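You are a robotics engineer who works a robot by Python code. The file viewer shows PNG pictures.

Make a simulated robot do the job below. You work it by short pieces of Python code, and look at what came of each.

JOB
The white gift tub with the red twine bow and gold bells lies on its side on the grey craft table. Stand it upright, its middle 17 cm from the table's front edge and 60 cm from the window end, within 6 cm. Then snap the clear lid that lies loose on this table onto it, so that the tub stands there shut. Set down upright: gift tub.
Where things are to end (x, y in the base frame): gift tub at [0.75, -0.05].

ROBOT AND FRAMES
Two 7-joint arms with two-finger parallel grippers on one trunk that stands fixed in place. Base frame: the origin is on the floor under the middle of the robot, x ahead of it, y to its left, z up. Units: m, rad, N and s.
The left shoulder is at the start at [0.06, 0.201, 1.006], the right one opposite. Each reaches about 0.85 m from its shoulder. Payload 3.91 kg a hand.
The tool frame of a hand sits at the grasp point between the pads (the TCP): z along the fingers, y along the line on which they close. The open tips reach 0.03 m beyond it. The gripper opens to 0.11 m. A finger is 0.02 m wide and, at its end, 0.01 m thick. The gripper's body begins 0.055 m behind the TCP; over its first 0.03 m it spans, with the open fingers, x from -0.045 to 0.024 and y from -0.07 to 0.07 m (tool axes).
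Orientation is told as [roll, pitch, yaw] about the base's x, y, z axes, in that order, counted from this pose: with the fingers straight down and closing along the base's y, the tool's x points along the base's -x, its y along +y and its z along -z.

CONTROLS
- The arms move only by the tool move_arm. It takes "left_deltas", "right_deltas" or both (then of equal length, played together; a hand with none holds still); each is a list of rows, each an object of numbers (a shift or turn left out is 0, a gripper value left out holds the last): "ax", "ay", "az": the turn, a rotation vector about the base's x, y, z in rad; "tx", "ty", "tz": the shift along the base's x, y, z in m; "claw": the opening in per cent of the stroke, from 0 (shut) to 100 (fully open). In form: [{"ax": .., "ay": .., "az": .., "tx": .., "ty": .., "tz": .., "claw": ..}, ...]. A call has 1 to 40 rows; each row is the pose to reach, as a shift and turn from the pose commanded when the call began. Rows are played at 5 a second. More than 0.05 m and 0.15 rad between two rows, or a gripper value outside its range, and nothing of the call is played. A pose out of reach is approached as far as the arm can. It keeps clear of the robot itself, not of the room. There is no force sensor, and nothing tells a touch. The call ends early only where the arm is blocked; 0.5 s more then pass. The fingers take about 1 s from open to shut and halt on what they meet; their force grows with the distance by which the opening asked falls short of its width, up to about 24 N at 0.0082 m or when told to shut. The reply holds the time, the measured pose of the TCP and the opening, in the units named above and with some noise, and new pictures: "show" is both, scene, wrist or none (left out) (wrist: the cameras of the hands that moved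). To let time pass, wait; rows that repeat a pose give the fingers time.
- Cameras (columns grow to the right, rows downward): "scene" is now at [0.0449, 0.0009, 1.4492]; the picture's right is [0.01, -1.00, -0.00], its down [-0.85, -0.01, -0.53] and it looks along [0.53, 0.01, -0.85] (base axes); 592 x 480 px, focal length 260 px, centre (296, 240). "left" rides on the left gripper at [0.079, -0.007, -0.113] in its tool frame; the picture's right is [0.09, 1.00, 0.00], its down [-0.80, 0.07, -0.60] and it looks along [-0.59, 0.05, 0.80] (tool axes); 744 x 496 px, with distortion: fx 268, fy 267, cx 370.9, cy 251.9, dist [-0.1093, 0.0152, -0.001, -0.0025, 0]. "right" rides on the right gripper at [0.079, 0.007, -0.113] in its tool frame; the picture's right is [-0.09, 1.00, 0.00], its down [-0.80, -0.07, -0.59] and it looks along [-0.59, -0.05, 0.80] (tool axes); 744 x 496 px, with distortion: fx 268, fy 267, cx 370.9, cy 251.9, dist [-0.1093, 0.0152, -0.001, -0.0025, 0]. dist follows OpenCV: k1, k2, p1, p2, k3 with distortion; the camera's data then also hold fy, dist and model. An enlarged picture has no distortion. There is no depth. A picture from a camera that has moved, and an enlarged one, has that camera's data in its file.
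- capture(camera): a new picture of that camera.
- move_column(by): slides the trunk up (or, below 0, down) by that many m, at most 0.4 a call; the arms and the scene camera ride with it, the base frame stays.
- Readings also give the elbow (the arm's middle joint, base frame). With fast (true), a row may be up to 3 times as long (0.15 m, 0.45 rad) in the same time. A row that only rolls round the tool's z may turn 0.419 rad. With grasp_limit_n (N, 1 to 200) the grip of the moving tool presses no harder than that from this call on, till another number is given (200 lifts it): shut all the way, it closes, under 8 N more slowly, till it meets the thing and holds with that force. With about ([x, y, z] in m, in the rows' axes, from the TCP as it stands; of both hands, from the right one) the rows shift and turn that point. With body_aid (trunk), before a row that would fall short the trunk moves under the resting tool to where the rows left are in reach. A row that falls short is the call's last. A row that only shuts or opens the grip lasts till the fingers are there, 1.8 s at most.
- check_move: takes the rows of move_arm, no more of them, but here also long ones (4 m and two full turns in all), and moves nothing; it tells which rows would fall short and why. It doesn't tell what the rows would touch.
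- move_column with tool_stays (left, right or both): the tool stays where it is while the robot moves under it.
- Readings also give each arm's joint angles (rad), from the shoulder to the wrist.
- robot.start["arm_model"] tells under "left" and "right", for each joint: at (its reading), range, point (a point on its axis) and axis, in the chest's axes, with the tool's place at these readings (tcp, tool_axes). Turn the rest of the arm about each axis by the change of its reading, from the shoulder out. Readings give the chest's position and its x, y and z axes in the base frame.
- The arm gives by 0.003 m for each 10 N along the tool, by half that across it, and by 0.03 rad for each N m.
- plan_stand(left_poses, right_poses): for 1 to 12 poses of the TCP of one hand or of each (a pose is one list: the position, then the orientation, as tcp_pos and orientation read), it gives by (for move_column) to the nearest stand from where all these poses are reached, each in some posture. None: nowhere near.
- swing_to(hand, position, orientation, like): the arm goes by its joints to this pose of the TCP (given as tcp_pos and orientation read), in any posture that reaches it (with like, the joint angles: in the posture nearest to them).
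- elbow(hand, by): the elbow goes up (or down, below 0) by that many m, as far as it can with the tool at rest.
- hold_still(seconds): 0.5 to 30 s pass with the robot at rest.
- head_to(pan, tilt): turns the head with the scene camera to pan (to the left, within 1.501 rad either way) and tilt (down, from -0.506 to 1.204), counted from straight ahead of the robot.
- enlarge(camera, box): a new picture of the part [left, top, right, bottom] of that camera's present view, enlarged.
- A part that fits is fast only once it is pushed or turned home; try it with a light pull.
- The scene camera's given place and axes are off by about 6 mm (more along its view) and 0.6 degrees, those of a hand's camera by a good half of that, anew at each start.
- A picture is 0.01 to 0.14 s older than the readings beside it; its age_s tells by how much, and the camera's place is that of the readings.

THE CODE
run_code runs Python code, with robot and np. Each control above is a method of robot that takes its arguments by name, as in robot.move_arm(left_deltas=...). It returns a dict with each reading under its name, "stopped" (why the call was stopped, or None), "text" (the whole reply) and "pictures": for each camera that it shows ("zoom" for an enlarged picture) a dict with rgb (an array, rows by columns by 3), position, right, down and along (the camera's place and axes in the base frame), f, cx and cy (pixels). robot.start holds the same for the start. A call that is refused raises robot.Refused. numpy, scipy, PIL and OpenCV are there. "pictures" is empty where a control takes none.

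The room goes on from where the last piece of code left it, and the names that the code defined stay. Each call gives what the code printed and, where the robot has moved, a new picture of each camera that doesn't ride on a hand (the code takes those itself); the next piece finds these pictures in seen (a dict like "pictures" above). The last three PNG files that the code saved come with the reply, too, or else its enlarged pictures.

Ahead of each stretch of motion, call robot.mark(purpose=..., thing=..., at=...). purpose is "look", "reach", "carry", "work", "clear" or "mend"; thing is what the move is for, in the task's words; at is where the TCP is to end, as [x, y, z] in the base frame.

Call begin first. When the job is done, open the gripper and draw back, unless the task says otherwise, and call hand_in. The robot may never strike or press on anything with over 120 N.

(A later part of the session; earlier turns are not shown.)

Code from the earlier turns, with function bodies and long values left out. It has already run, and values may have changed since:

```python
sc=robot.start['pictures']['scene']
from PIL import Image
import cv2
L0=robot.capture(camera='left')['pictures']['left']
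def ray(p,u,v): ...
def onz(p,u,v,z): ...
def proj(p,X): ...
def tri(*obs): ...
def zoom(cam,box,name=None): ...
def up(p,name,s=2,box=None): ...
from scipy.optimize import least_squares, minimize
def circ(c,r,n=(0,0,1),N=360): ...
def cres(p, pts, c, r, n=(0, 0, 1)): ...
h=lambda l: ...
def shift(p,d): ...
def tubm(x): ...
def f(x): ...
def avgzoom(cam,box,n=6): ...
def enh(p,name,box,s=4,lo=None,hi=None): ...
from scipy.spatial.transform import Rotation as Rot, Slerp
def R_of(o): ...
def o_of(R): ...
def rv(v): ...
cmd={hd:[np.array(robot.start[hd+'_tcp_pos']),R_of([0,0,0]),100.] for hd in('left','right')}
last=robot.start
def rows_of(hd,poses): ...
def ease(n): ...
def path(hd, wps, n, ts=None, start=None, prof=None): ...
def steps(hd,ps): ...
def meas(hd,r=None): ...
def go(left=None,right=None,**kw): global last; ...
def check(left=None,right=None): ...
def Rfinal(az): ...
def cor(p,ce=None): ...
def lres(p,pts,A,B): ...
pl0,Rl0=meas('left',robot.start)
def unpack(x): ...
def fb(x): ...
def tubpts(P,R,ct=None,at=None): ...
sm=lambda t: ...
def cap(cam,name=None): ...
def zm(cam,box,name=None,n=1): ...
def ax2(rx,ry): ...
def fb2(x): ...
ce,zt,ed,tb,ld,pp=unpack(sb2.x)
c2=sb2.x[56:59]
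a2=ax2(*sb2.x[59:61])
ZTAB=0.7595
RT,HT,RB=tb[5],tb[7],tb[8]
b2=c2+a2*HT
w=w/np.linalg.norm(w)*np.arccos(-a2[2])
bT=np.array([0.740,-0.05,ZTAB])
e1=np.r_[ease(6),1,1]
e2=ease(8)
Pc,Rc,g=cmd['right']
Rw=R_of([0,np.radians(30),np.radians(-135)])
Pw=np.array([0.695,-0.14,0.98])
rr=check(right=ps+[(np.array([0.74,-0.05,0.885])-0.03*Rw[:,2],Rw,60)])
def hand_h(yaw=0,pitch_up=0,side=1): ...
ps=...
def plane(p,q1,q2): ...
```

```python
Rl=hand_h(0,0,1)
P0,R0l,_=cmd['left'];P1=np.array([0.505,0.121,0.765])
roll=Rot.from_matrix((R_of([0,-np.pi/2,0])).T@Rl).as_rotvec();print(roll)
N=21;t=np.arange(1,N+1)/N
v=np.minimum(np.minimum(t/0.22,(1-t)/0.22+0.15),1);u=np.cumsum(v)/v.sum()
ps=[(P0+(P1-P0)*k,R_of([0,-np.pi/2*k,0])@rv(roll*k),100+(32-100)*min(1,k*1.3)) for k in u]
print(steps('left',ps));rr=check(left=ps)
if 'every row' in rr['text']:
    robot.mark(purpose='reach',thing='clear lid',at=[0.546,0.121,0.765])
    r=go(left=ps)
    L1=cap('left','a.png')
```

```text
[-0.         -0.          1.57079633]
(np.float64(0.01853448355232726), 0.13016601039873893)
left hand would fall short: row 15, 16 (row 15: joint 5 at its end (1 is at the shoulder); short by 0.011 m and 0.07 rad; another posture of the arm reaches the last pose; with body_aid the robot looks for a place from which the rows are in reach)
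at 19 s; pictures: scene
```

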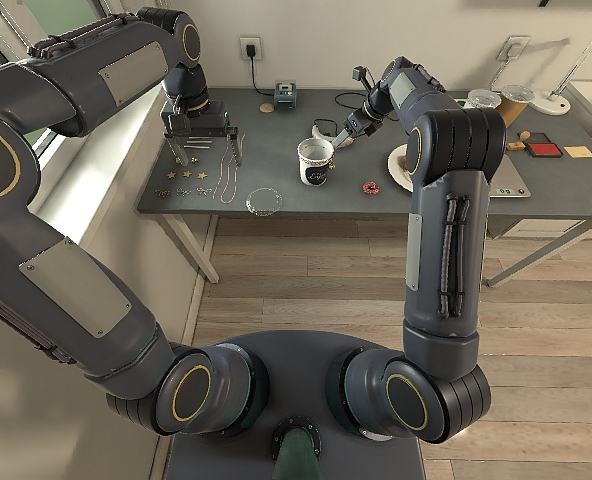

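```python
AM=robot.start['arm_model']
def fk(hd,q,chest=None):
    m=AM[hd];chest=np.array(last['chest position'] if chest is None else chest);CA=np.array(last['chest axes']).T
    R=np.eye(3);p=np.zeros(3);pts=[]
    for i in range(7):
        w=np.array(m['axis'][i]);w=w/np.linalg.norm(w);o=np.array(m['point'][i]);pts.append(chest+CA@(R@o+p))
        Ri=rv(w*(q[i]-m['at'][i]));p=R@(o-Ri@o)+p;R=R@Ri
    T=np.array(m['tool_axes']).T
    return chest+CA@(R@np.array(m['tcp'])+p),CA@R@T,np.array(pts)
print(fk('right',last['right_joint angles'])[:2],meas('right'))
def ik(hd,P,R,q0,w=0.01):
    lo,hi=np.array(AM[hd]['range']).T
    def f(q):
        p,Rr,_=fk(hd,q);return np.r_[(p-P)*10,Rot.from_matrix(Rr@R.T).as_rotvec()*2,w*(q-q0)]
    s=least_squares(f,np.clip(q0,lo+.01,hi-.01),bounds=(lo,hi));return s.x,np.abs(s.fun[:6]).max()
ql=np.array(last['left_joint angles'])
for side in(1,-1):
    for seed in([0,1.0,0,2,0,-1.5,1.5*side],[0.5,1.2,0.8,2,0.8,-1.3,0],[0.5,1.2,-0.8,2,-0.8,-1.3,0],[0.3,1.2,0.8,2,-2.2,1.3,0],[0.3,1.2,-0.8,2,-2.2,1.3,0]):
        q,e=ik('left',P1,hand_h(0,0,side),np.array(seed));print(side,q.round(2),round(e,3),'elbow',fk('left',q)[2][3].round(2))
    q=ql.copy()
    for P,R,g in path('left',[(P1,hand_h(0,0,side),35)],24)[::2]:
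        q,e=ik('left',P,R,q);print('   ',q.round(2),round(e,3),fk('left',q)[2][3].round(2))
```

```text
(array([ 0.69203766, -0.14020214,  0.97940192]), array([[ 0.61176138,  0.70858679,  0.35165735],
       [ 0.61431733, -0.70562559,  0.35314503],
       [ 0.49837229, -0.00001183, -0.86697161]])) (array([ 0.6936, -0.1384,  0.9782]), array([[ 0.6129074 ,  0.70865135,  0.34951078],
       [ 0.61437338, -0.7055567 ,  0.35317856],
       [ 0.49688014, -0.00173564, -0.86781744]]))
1 [ 1.19  2.06  0.93  2.06 -0.81 -1.13  3.  ] 0.099 elbow [0.17 0.41 0.76]
1 [-0.46  1.54 -0.41  2.01  0.41 -1.78 -1.39] 0.0 elbow [0.36 0.07 1.07]
1 [-0.43  1.53 -0.39  2.01  0.39 -1.79 -1.41] 0.0 elbow [0.37 0.07 1.07]
1 [-0.31  1.49 -0.28  2.01 -2.86  1.83  1.59] 0.0 elbow [0.38 0.12 1.07]
1 [-0.31  1.49 -0.28  2.01 -2.86  1.83  1.59] 0.0 elbow [0.38 0.12 1.07]
    [-0.22  0.41  0.    1.35 -0.35  1.47  0.27] 0.0 [0.19 0.28 1.31]
    [-0.24  0.4   0.    1.41 -0.4   1.4   0.27] 0.0 [0.19 0.28 1.31]
    [-0.28  0.38 -0.    1.52 -0.51  1.27  0.29] 0.0 [0.18 0.28 1.31]
    [-0.33  0.38 -0.01  1.68 -0.69  1.09  0.36] 0.0 [0.18 0.27 1.31]
    [-0.4   0.41 -0.05  1.86 -0.98  0.91  0.54] 0.0 [0.18 0.26 1.31]
    [-0.47  0.49 -0.1   2.03 -1.45  0.79  0.9 ] 0.0 [0.2  0.24 1.31]
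    [-0.45  0.65 -0.09  2.15 -1.99  0.91  1.32] 0.0 [0.25 0.21 1.29]
    [-0.43  0.88 -0.12  2.21 -2.36  1.17  1.56] 0.0 [0.3  0.17 1.24]
    [-0.42  1.12 -0.2   2.19 -2.57  1.43  1.67] 0.0 [0.34 0.14 1.19]
    [-0.42  1.31 -0.27  2.13 -2.69  1.62  1.7 ] 0.0 [0.36 0.11 1.13]
    [-0.41  1.45 -0.33  2.06 -2.74  1.74  1.71] 0.0 [0.37 0.09 1.09]
    [-0.41  1.51 -0.36  2.02 -2.77  1.79  1.7 ] 0.0 [0.37 0.08 1.07]
-1 [ 0.73  1.66  0.59  2.01 -0.64 -1.6   0.44] 0.0 elbow [0.31 0.4  0.9 ]
-1 [ 0.53  1.55  0.42  2.01 -0.48 -1.74  0.66] 0.0 elbow [0.35 0.36 0.95]
-1 [ 0.54  1.55  0.43  2.01 -0.48 -1.73  0.65] 0.0 elbow [0.35 0.37 0.95]
-1 [-0.53  1.58 -0.47  2.01 -2.66  1.74 -1.3 ] 0.0 elbow [0.35 0.04 1.06]
-1 [-0.8   1.75 -0.68  2.01 -2.45  1.54 -1.01] 0.0 elbow [ 0.29 -0.04  1.03]
    [-0.22  0.41 -0.    1.35 -0.34  1.47  0.27] 0.0 [0.19 0.28 1.31]
    [-0.21  0.38 -0.    1.41 -0.31  1.37  0.31] 0.0 [0.18 0.28 1.31]
    [-0.18  0.34 -0.01  1.53 -0.27  1.19  0.36] 0.0 [0.17 0.29 1.31]
    [-0.14  0.3  -0.02  1.69 -0.2   0.92  0.42] 0.0 [0.16 0.3  1.31]
    [-0.08  0.28 -0.02  1.89 -0.11  0.56  0.45] 0.0 [0.15 0.31 1.31]
    [0.13 0.32 0.16 2.08 0.01 0.12 0.43] 0.0 [0.17 0.32 1.3 ]
    [ 0.31  0.49  0.31  2.23 -0.11 -0.39  0.59] 0.0 [0.21 0.35 1.27]
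    [ 0.37  0.75  0.32  2.29 -0.15 -0.9   0.65] 0.0 [0.28 0.36 1.21]
    [ 0.4   1.04  0.32  2.25 -0.23 -1.3   0.68] 0.0 [0.33 0.37 1.13]
    [ 0.41  1.27  0.32  2.17 -0.3  -1.57  0.72] 0.0 [0.36 0.36 1.05]
    [ 0.42  1.42  0.33  2.07 -0.36 -1.72  0.75] 0.0 [0.37 0.35 1.  ]
    [ 0.42  1.49  0.33  2.02 -0.38 -1.78  0.77] 0.0 [0.37 0.34 0.98]
at 19 s; pictures: none, as the robot has not moved
```

```python
Rl=hand_h(0,0,-1)
ps=path('left',[(P1,Rl,32)],N,prof=u)
print(steps('left',ps));rr=check(left=ps)
if 'every row' in rr['text']:
    robot.mark(purpose='reach',thing='clear lid',at=[0.546,0.121,0.765])
    r=go(left=ps)
    L1=cap('left','a.png')
```

```text
(np.float64(0.01853448355232726), 0.12274337037061837)
every row is in reach
left pos [0.5042 0.1225 0.7657] err mm [-0.8  1.5  0.7] rot err [ 0.    -0.001  0.   ] gap 0.035 q [0.576, 1.569, 0.454, 2.021, -0.522, -1.724, 0.609] elbow [0.3432, 0.3765, 0.9427]
t 24.7 stopped None chest [0.0022, -0.0002, 1.0044]
at 25 s; pictures: scene, a.png
```

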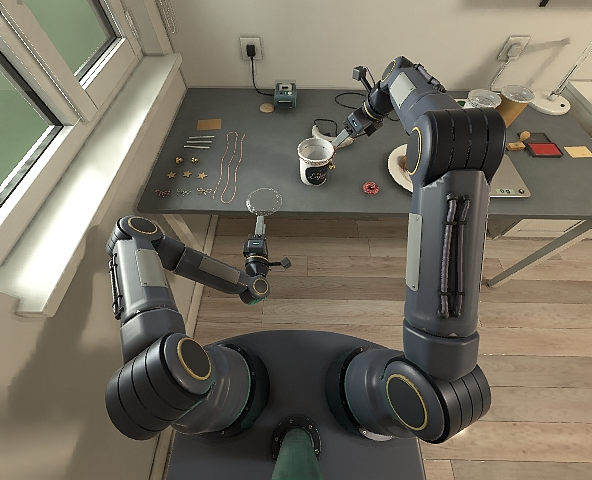

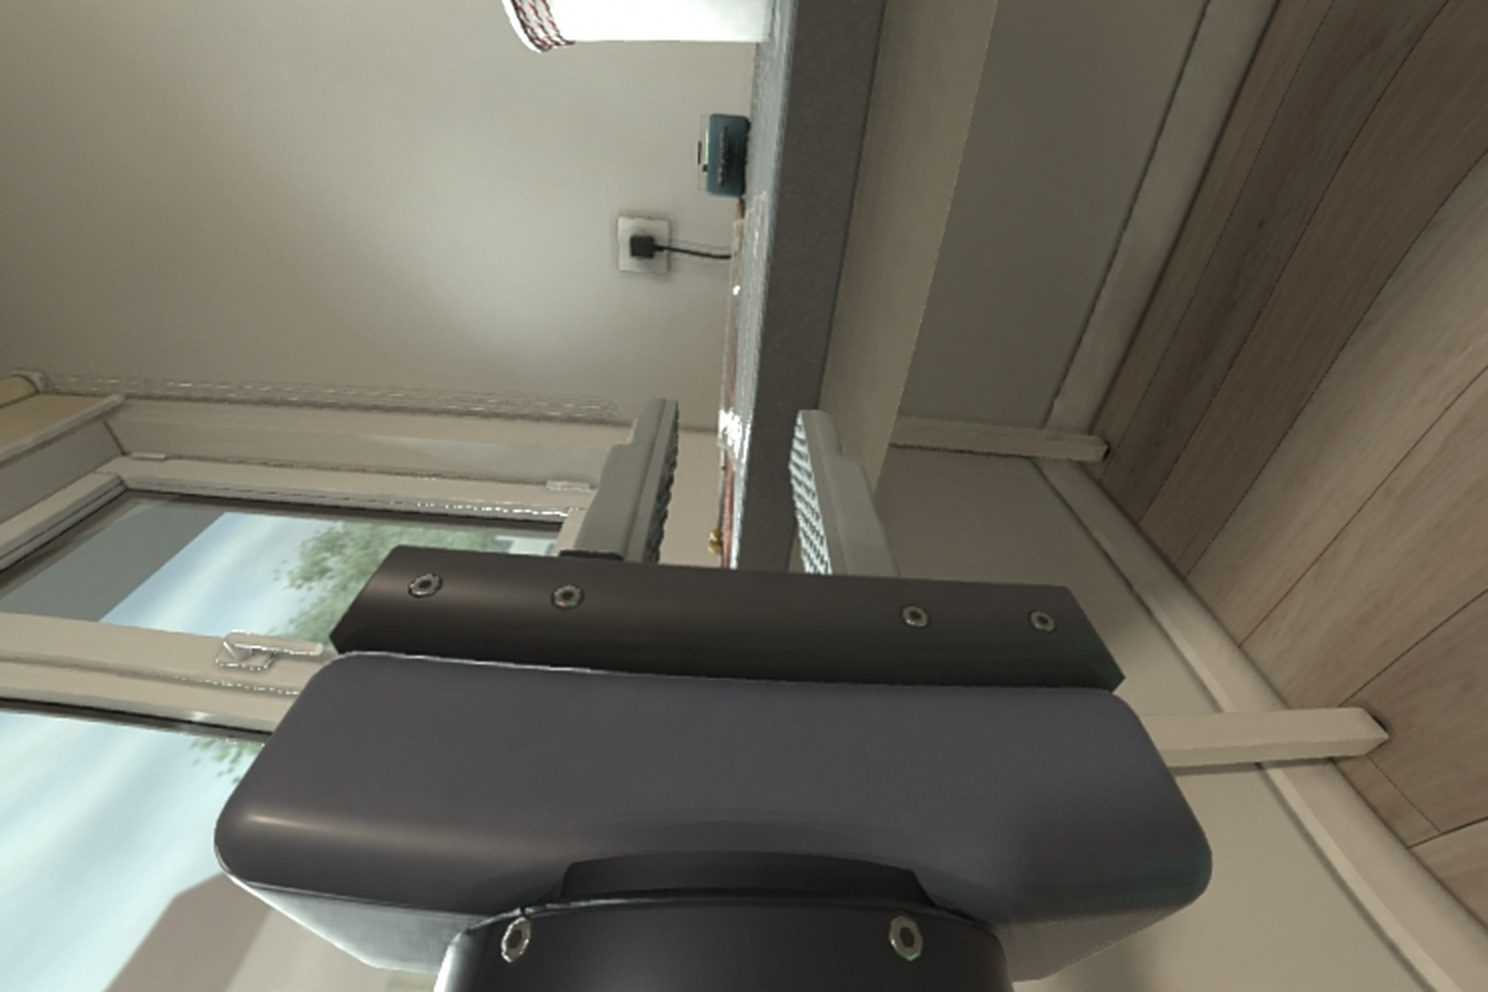

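```python
ZL5=zm('left',[310,85,440,250],None,3)
def overlay(p,name,sets,s=2,rot=0):
    im=cv2.resize(p['rgb'],None,fx=s,fy=s,interpolation=cv2.INTER_CUBIC);q=cor(p)
    for X,col in sets:
        for u_,v_ in proj(q,X):
            if abs(u_)<5000 and abs(v_)<5000: cv2.circle(im,(int(round(u_*s+(s-1)/2)),int(round(v_*s+(s-1)/2))),1,col,-1)
    Image.fromarray(np.rot90(im,rot)).save(name)
def lidsets(c,n=(0,0,1),N=60,col=(255,0,0)):
    n=np.array(n,float);return [(circ(np.array(c)+n*ld[2+2*i],ld[3+2*i],n,N),col) for i in range(4)]
def tips(hd,r=None):
    r=r or last;p,R=meas(hd,r);g=r[hd+'_finger_gap']/2
    return np.array([p+R@[x,s*g,0.03] for x in np.linspace(-.01,.01,5) for s in(1,-1)])
E=np.array([[0.5805,y,ZTAB] for y in np.linspace(0,0.3,60)])
overlay(ZL5,'a.png',lidsets([ld[0],ld[1],ZTAB])+[(tips('left'),(0,255,0)),(E,(0,0,255))],3,-1)
overlay(ZL5,'b.png',[],3,-1)
ZS10=zm('scene',[225,178,305,243])
overlay(ZS10,'c.png',lidsets([ld[0],ld[1],ZTAB])+[(tips('left'),(0,255,0)),(E,(0,0,255))])
```

```text
at 25 s; pictures: c.png
```

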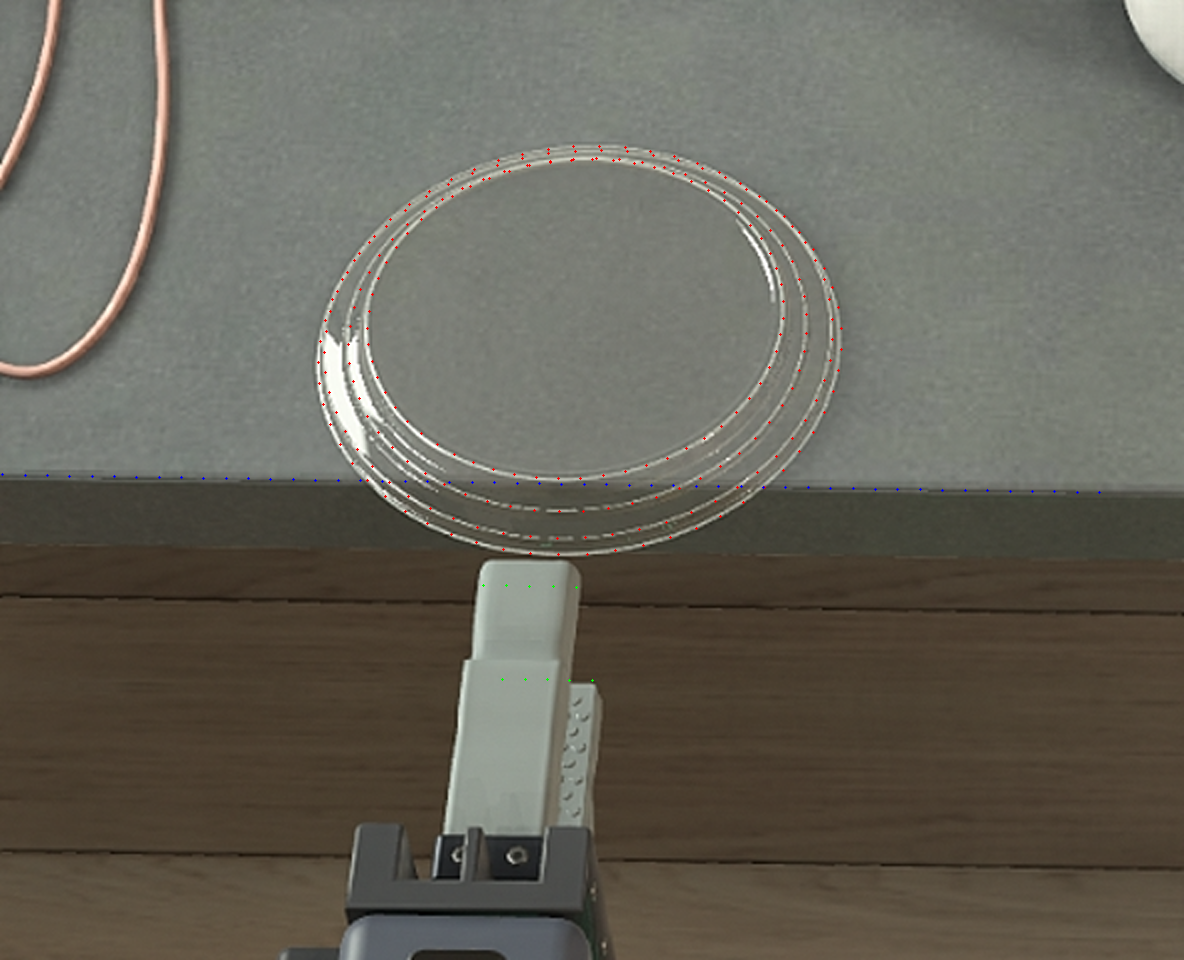

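View /workdir/runs/start0/a.png

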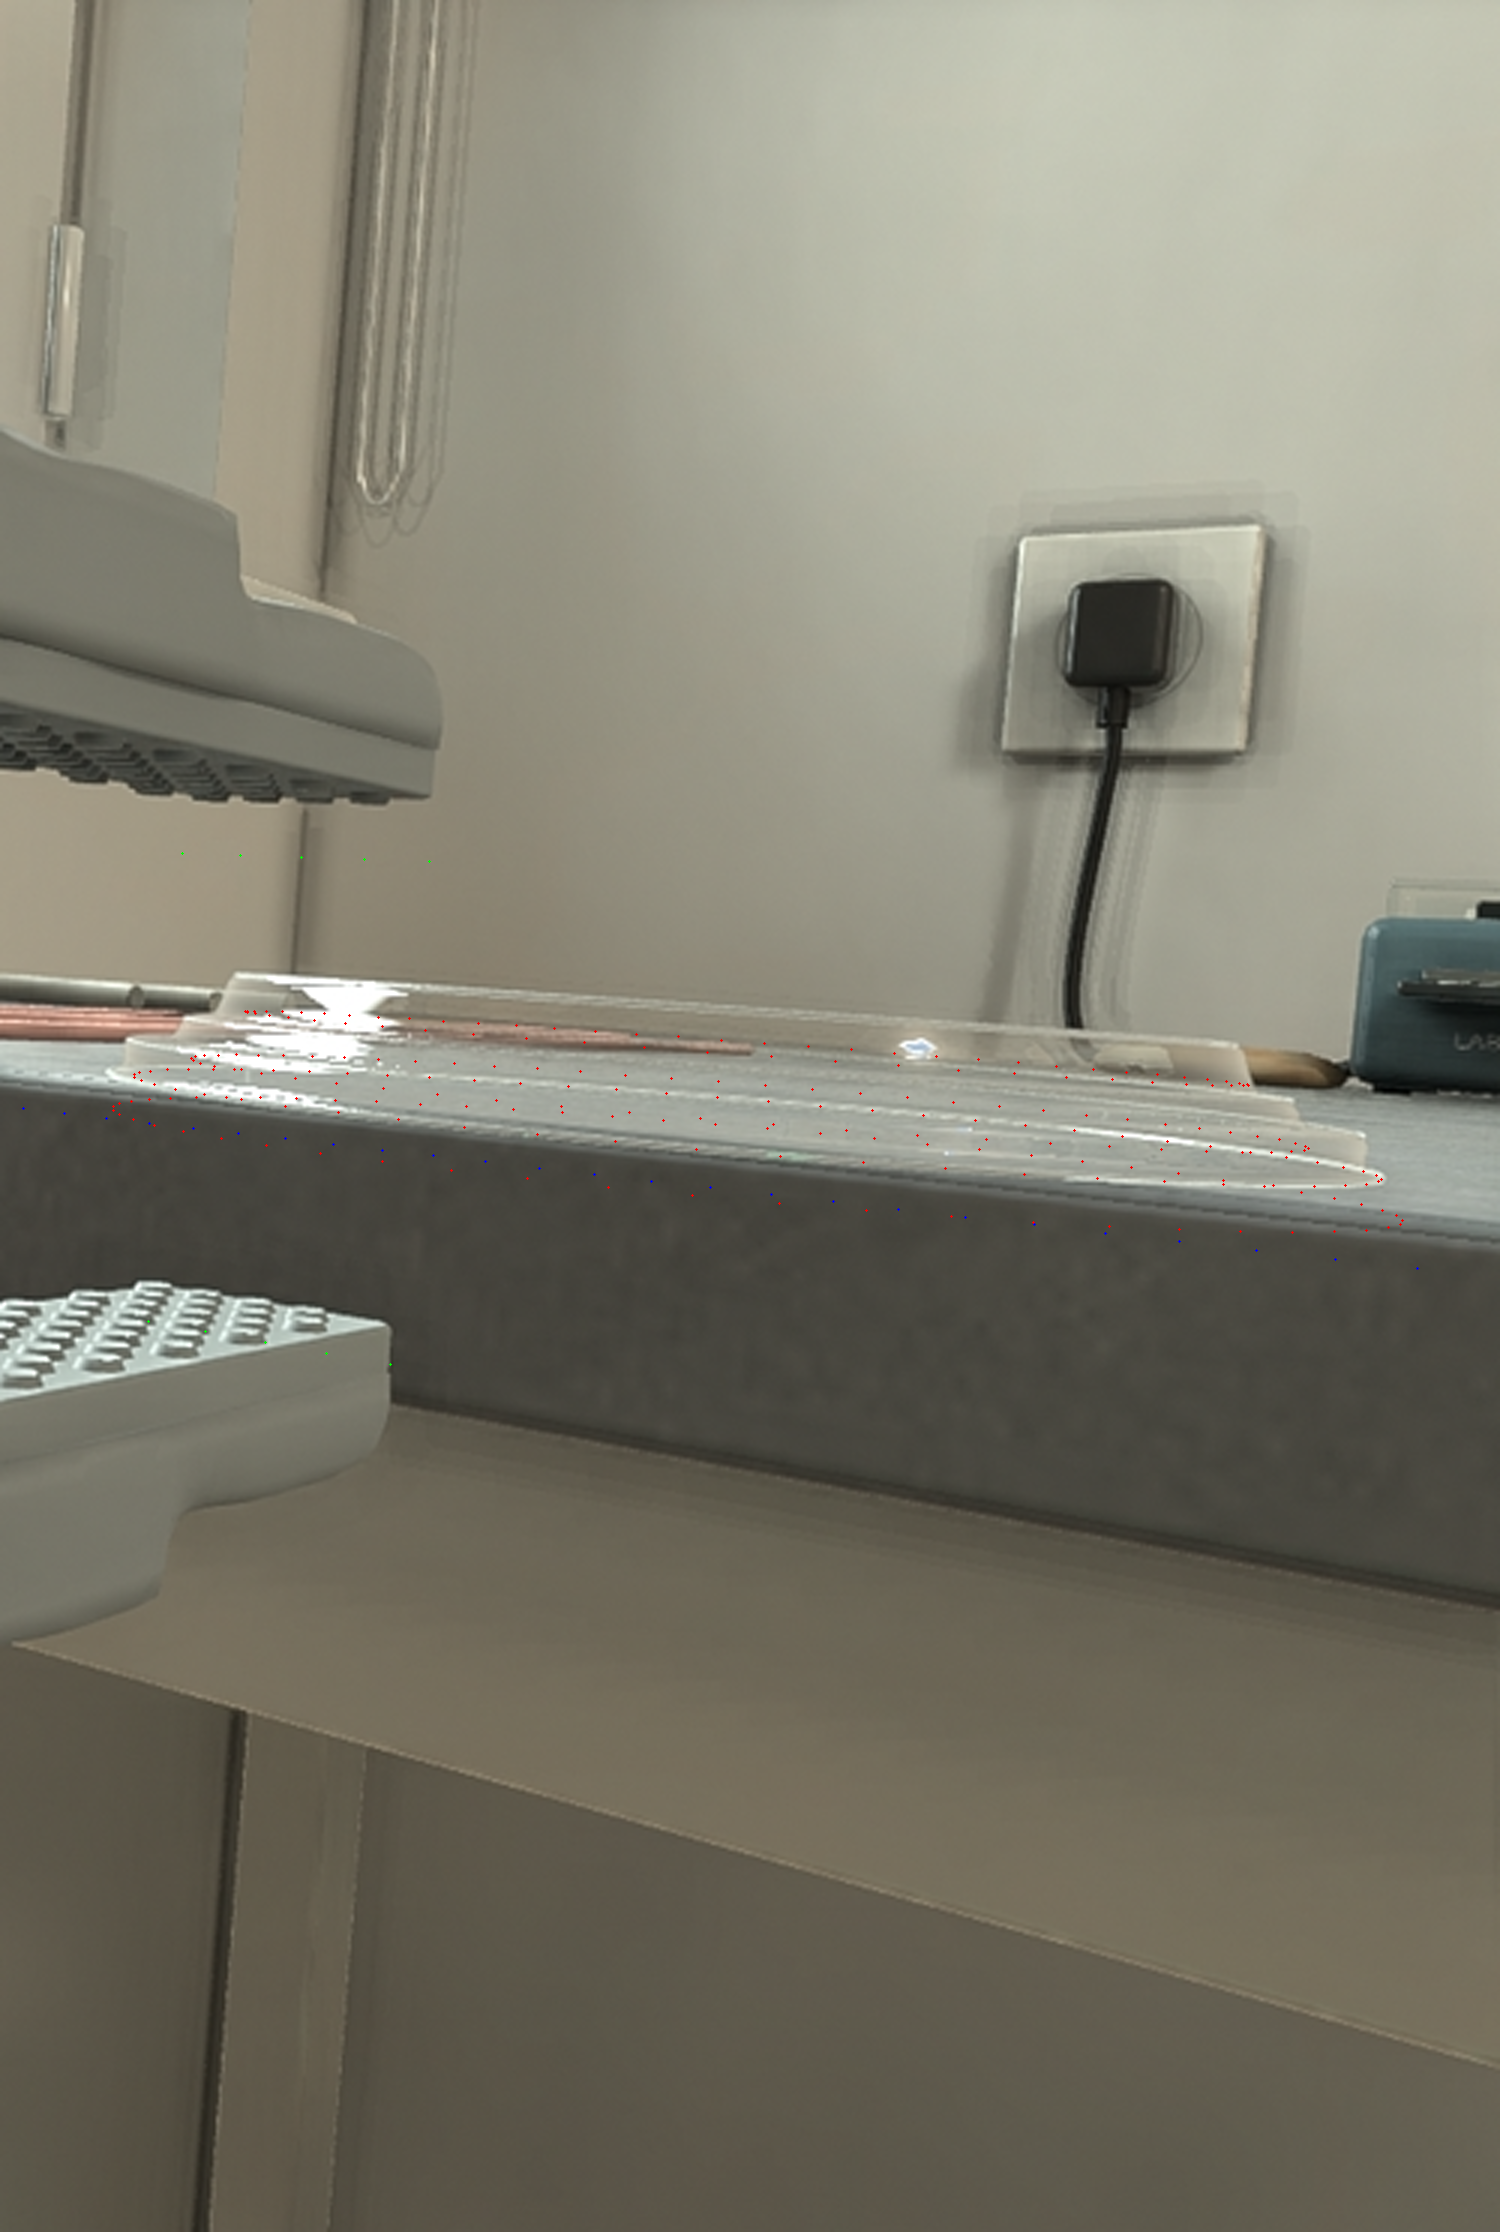

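```python
rs=[robot.enlarge(camera='left',box=[310,85,440,250]) for _ in range(6)]
print(list(rs[0].keys()))
for x in rs: print(x['pictures']['zoom']['position'],x['pictures']['zoom']['along'],x['pictures']['zoom']['right'],x.get('left_tcp_pos'),x.get('left_orientation'),x.get('t'))
print(ZL5['position'],ZL5['along'],ZL5['f'],L1['position'],L1['along'],last['left_tcp_pos'],last['left_orientation'])
p,R=meas('left');print(p+R@[0.079,-0.007,-0.113], R@[-0.59,0.05,0.80])
print(pl0+Rl0@[0.079,-0.007,-0.113],L0['position'], Rl0.T@(L0['position']-pl0),R.T@(L1['position']-p))
```

```text
['stopped', 'text', '2.86 times; it has an f, cx and cy of its own', 'pictures']
[0.3909 0.0441 0.774 ] [ 0.8044  0.592  -0.0506] [ 0.0017 -0.0874 -0.9962] None None None
[0.3909 0.0441 0.774 ] [ 0.8044  0.592  -0.0506] [ 0.0017 -0.0874 -0.9962] None None None
[0.3909 0.0441 0.774 ] [ 0.8044  0.592  -0.0506] [ 0.0017 -0.0874 -0.9962] None None None
[0.3909 0.0441 0.774 ] [ 0.8044  0.592  -0.0506] [ 0.0017 -0.0874 -0.9962] None None None
[0.3909 0.0441 0.774 ] [ 0.8044  0.592  -0.0506] [ 0.0017 -0.0874 -0.9962] None None None
[0.3909 0.0441 0.774 ] [ 0.8044  0.592  -0.0506] [ 0.0017 -0.0874 -0.9962] None None None
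[0.3909 0.0441 0.774 ] [ 0.8044  0.592  -0.0506] 767.8 [0.3909 0.0441 0.774 ] [ 0.8044  0.592  -0.0506] [0.5042, 0.1225, 0.7657] [-1.572, 0.0, 1.571]
[0.39120775 0.04347698 0.77256398] [ 0.79993942  0.59016294 -0.04903703]
[0.41231232 0.19005756 1.18485777] [0.4122 0.1913 1.1854] [ 0.07911588 -0.00575779 -0.113542  ] [ 0.07837692 -0.00843639 -0.11330589]
at 25 s; pictures: 087_zoom.png, 088_zoom.png, 089_zoom.png
```

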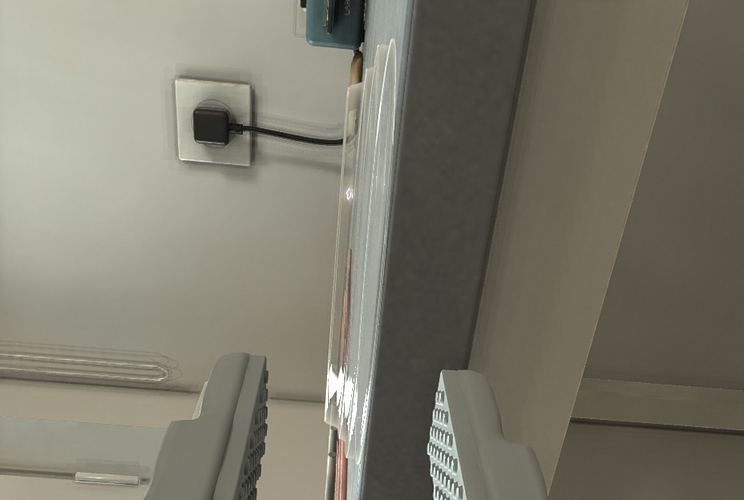

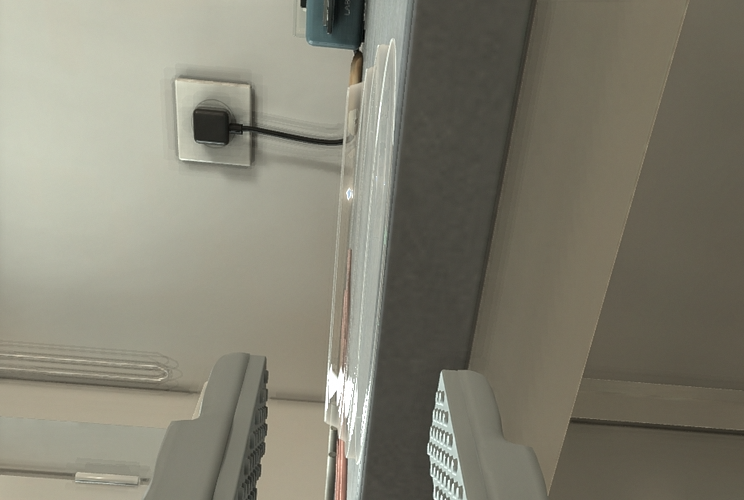

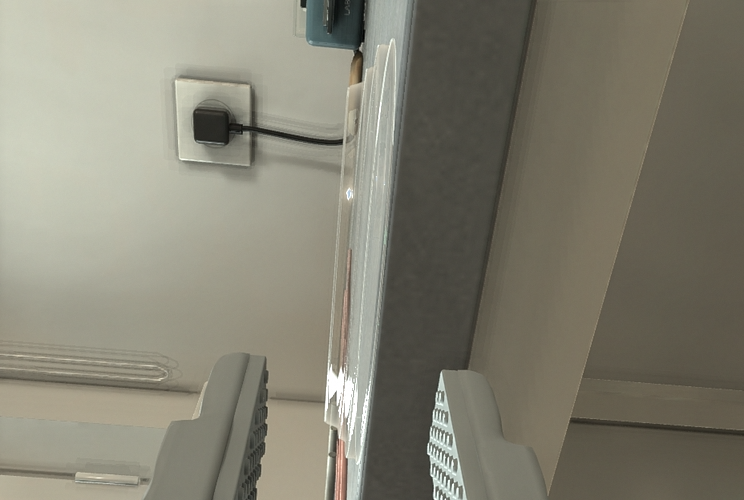

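```python
Pl=np.array([0.5465,0.121,0.765])
robot.mark(purpose='reach',thing='clear lid',at=[float(v) for v in Pl])
ps=path('left',[(Pl,Rl,24)],6)
r=go(left=ps)
ZL6=zm('left',[320,105,430,255]);overlay(ZL6,'a.png',[],2,-1)
r=go(left=[(Pl,Rl,0)],grasp_limit_n=12)
ZL7=zm('left',[320,105,430,255]);overlay(ZL7,'b.png',[],2,-1)
ZS11=zm('scene',[225,178,305,243])
overlay(ZS11,'c.png',lidsets([ld[0],ld[1],ZTAB])+[(tips('left'),(0,255,0)),(E,(0,0,255))])
```

```text
left pos [0.5453 0.1224 0.766 ] err mm [-1.2  1.4  1. ] rot err [-0.002  0.001  0.   ] gap 0.0262 q [0.555, 1.545, 0.499, 1.911, -0.471, -1.6, 0.642] elbow [0.3488, 0.3721, 0.9548]
t 26.2 stopped None chest [0.0022, -0.0003, 1.0044]
left pos [0.5444 0.1233 0.7655] err mm [-2.1  2.3  0.5] rot err [-0.002 -0.001  0.   ] gap 0.0111 q [0.557, 1.545, 0.497, 1.913, -0.475, -1.6, 0.644] elbow [0.3488, 0.3721, 0.9548]
t 27.4 stopped None chest [0.0022, -0.0003, 1.0044]
at 27 s; pictures: scene, a.png, b.png, c.png
```

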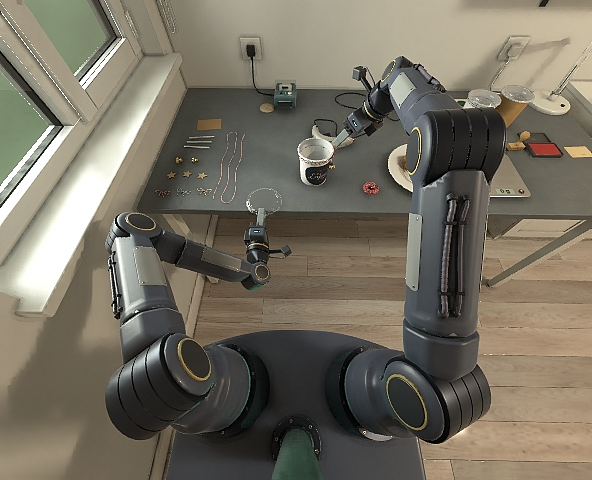

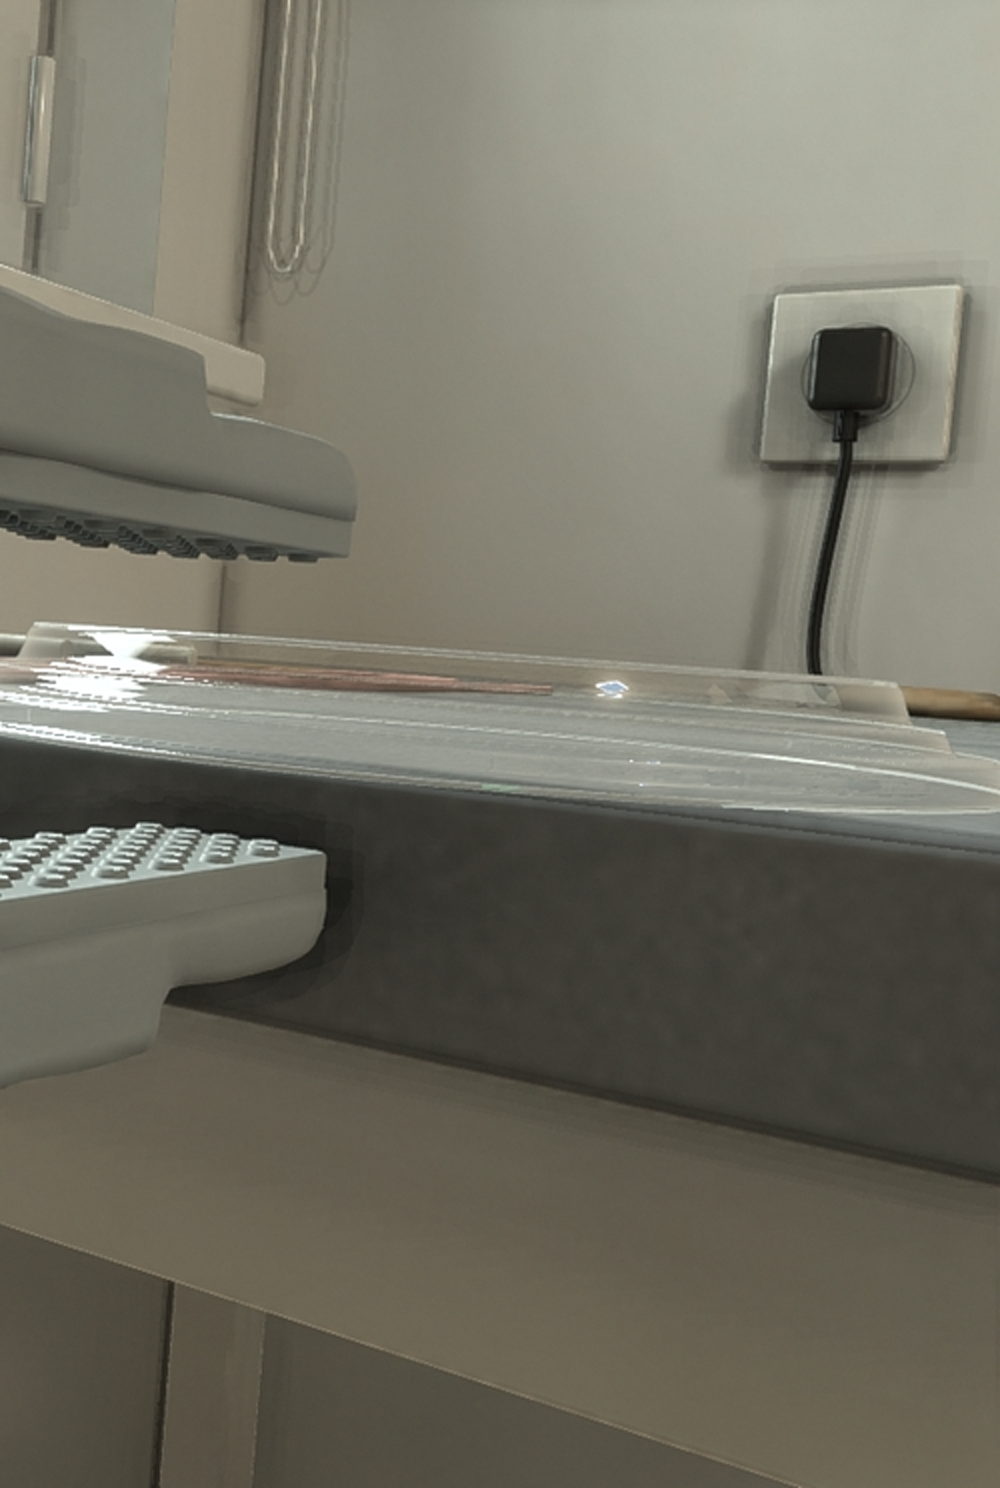

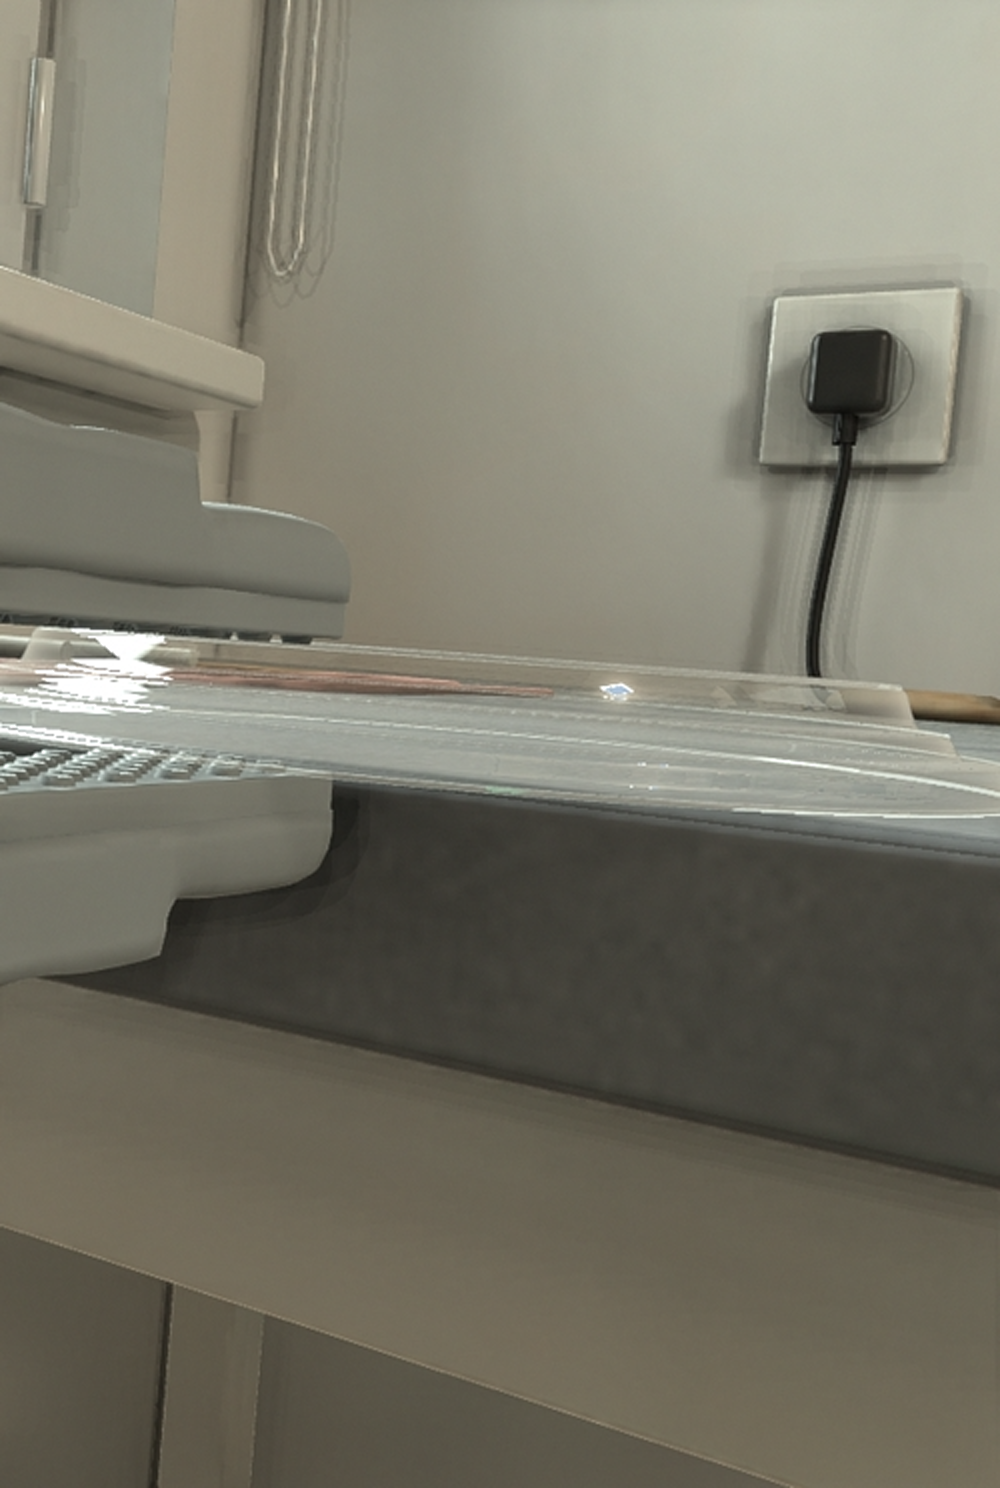

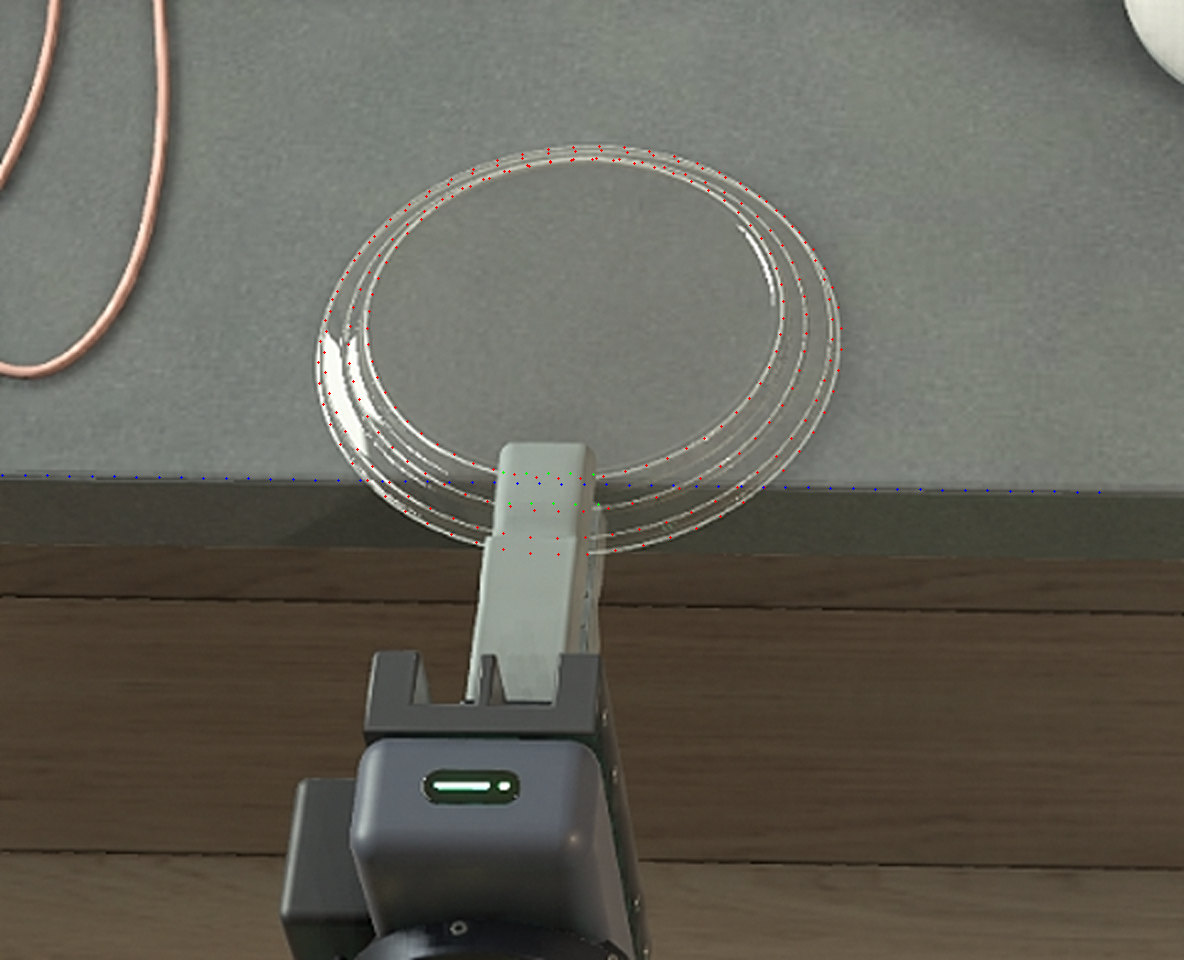

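```python
robot.mark(purpose='carry',thing='clear lid',at=[0.665,-0.05,0.905])
ps=path('left',[(Pl+[0.001,0,0.035],Rl,0)],6)
r=go(left=ps)
ZL8=zm('left',[300,80,470,270]);overlay(ZL8,'a.png',[],2,-1)
ZS12=zm('scene',[225,170,305,235])
overlay(ZS12,'c.png',lidsets([ld[0]+0.001,ld[1],ZTAB+0.035])+[(tips('left'),(0,255,0))])
```

```text
left pos [0.5457 0.1222 0.801 ] err mm [-1.8  1.2  1. ] rot err [-0.003 -0.005  0.001] gap 0.0063 q [0.55, 1.47, 0.552, 1.988, -0.417, -1.6, 0.607] elbow [0.3466, 0.3772, 0.9751]
t 28.9 stopped None chest [0.0021, -0.0003, 1.0044]
at 29 s; pictures: scene, a.png, c.png
```

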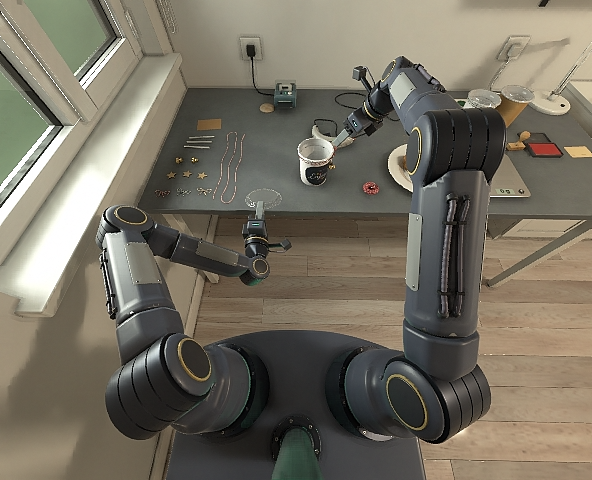

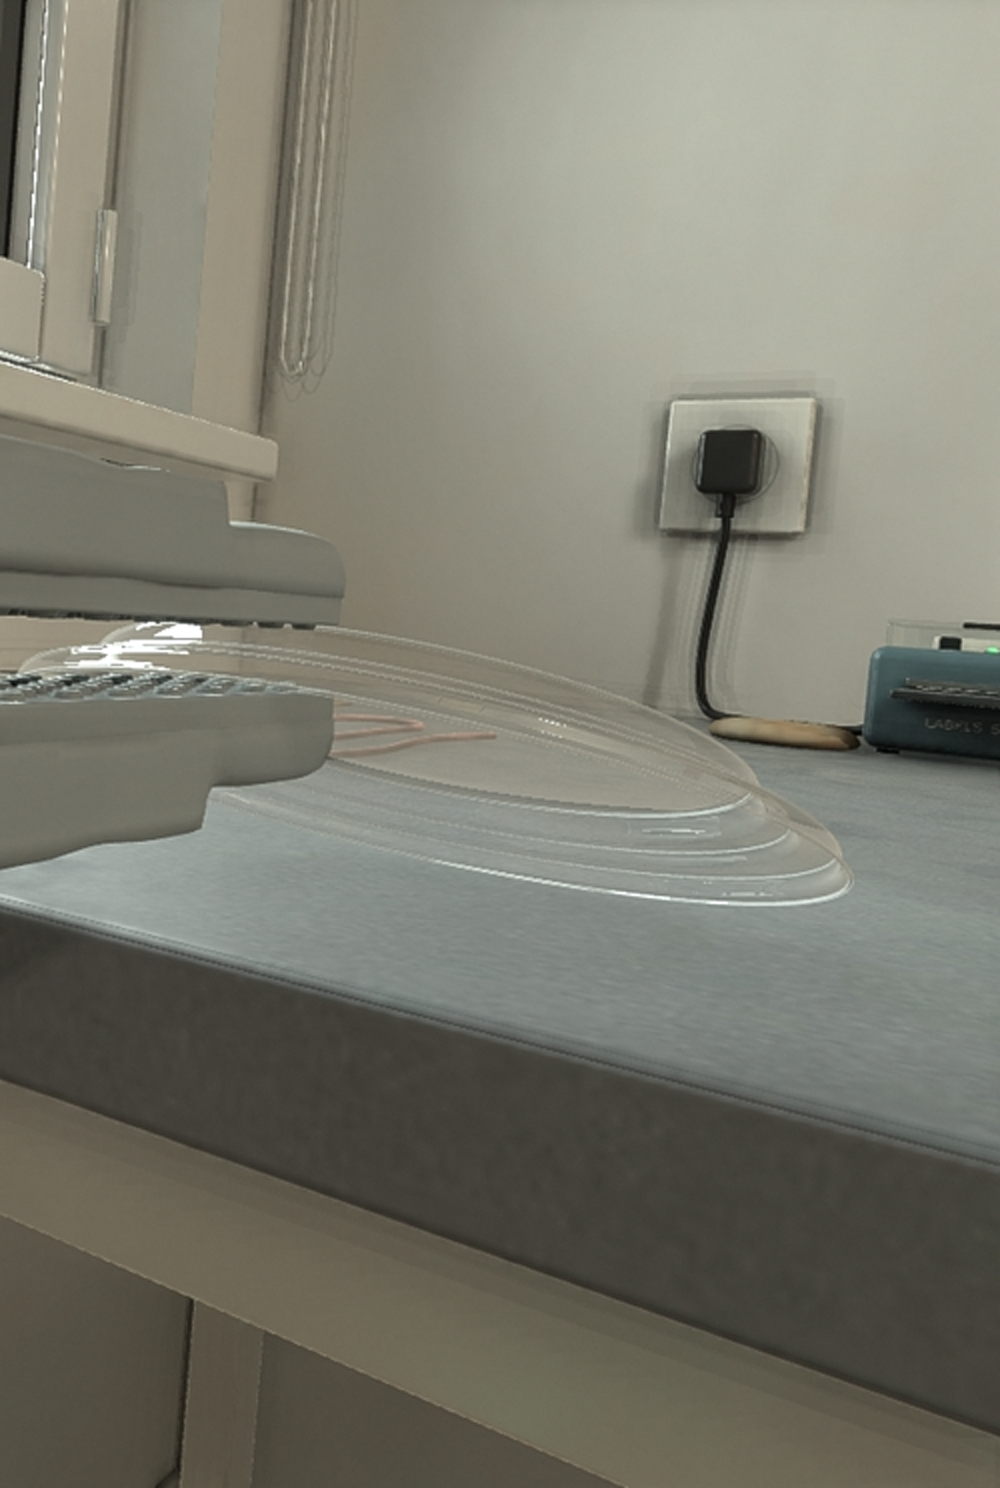

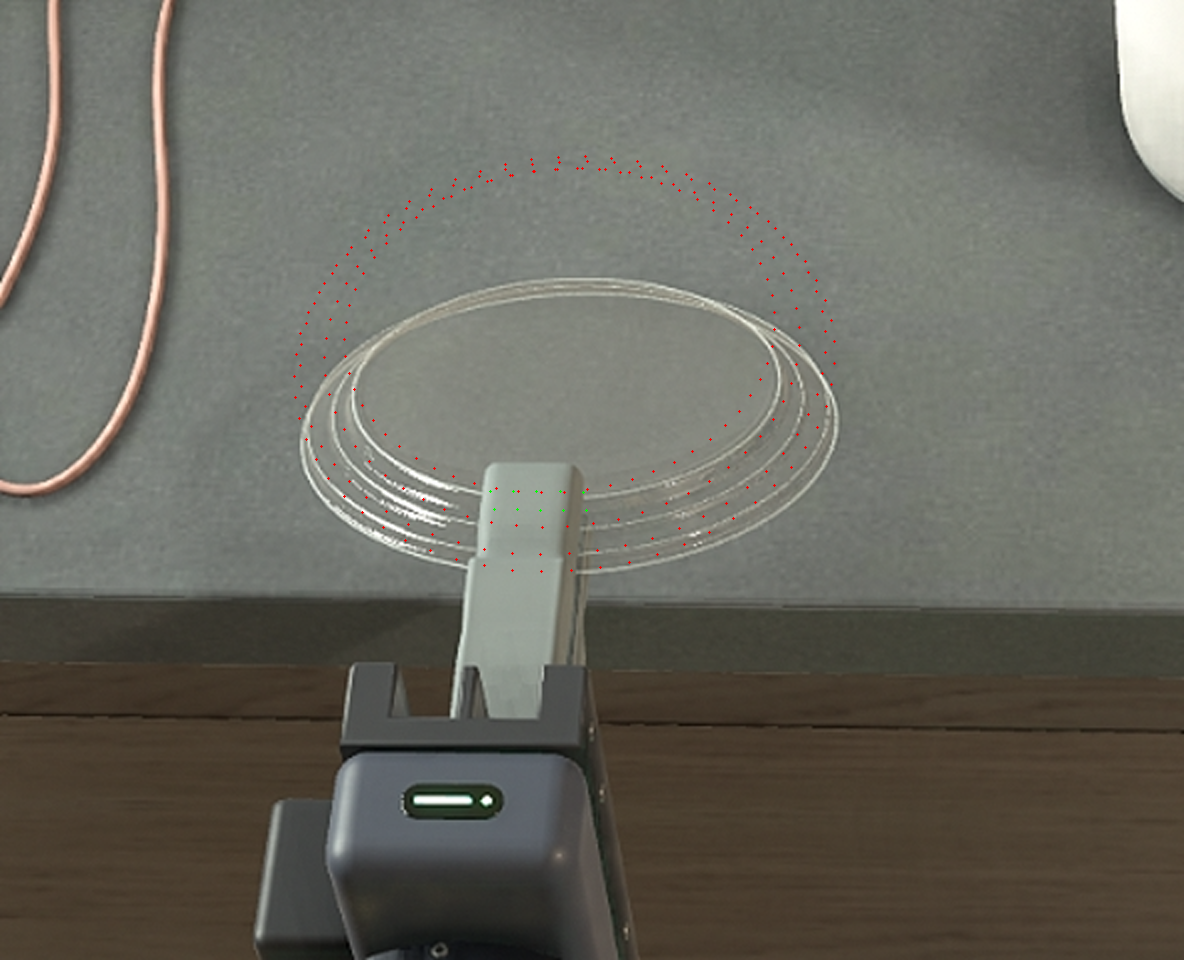

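```python
ps=path('left',[(Pl+[0.002,0,0.056],hand_h(0,np.radians(7),-1),0)],6)
r=go(left=ps)
ZL9=zm('left',[300,80,470,270]);overlay(ZL9,'a.png',[],2,-1)
ZS13=zm('scene',[225,165,305,230],'c.png')
ZL10=zm('left',[345,185,400,250]);overlay(ZL10,'b.png',[],2,-1)
```

```text
left pos [0.5482 0.121  0.8225] err mm [-0.3  0.   1.5] rot err [-0.002  0.002  0.   ] gap 0.0061 q [0.538, 1.468, 0.543, 1.974, -0.503, -1.665, 0.616] elbow [0.3498, 0.3784, 0.9798]
t 30.6 stopped None chest [0.0022, -0.0002, 1.0044]
at 31 s; pictures: scene, a.png, c.png, b.png
```

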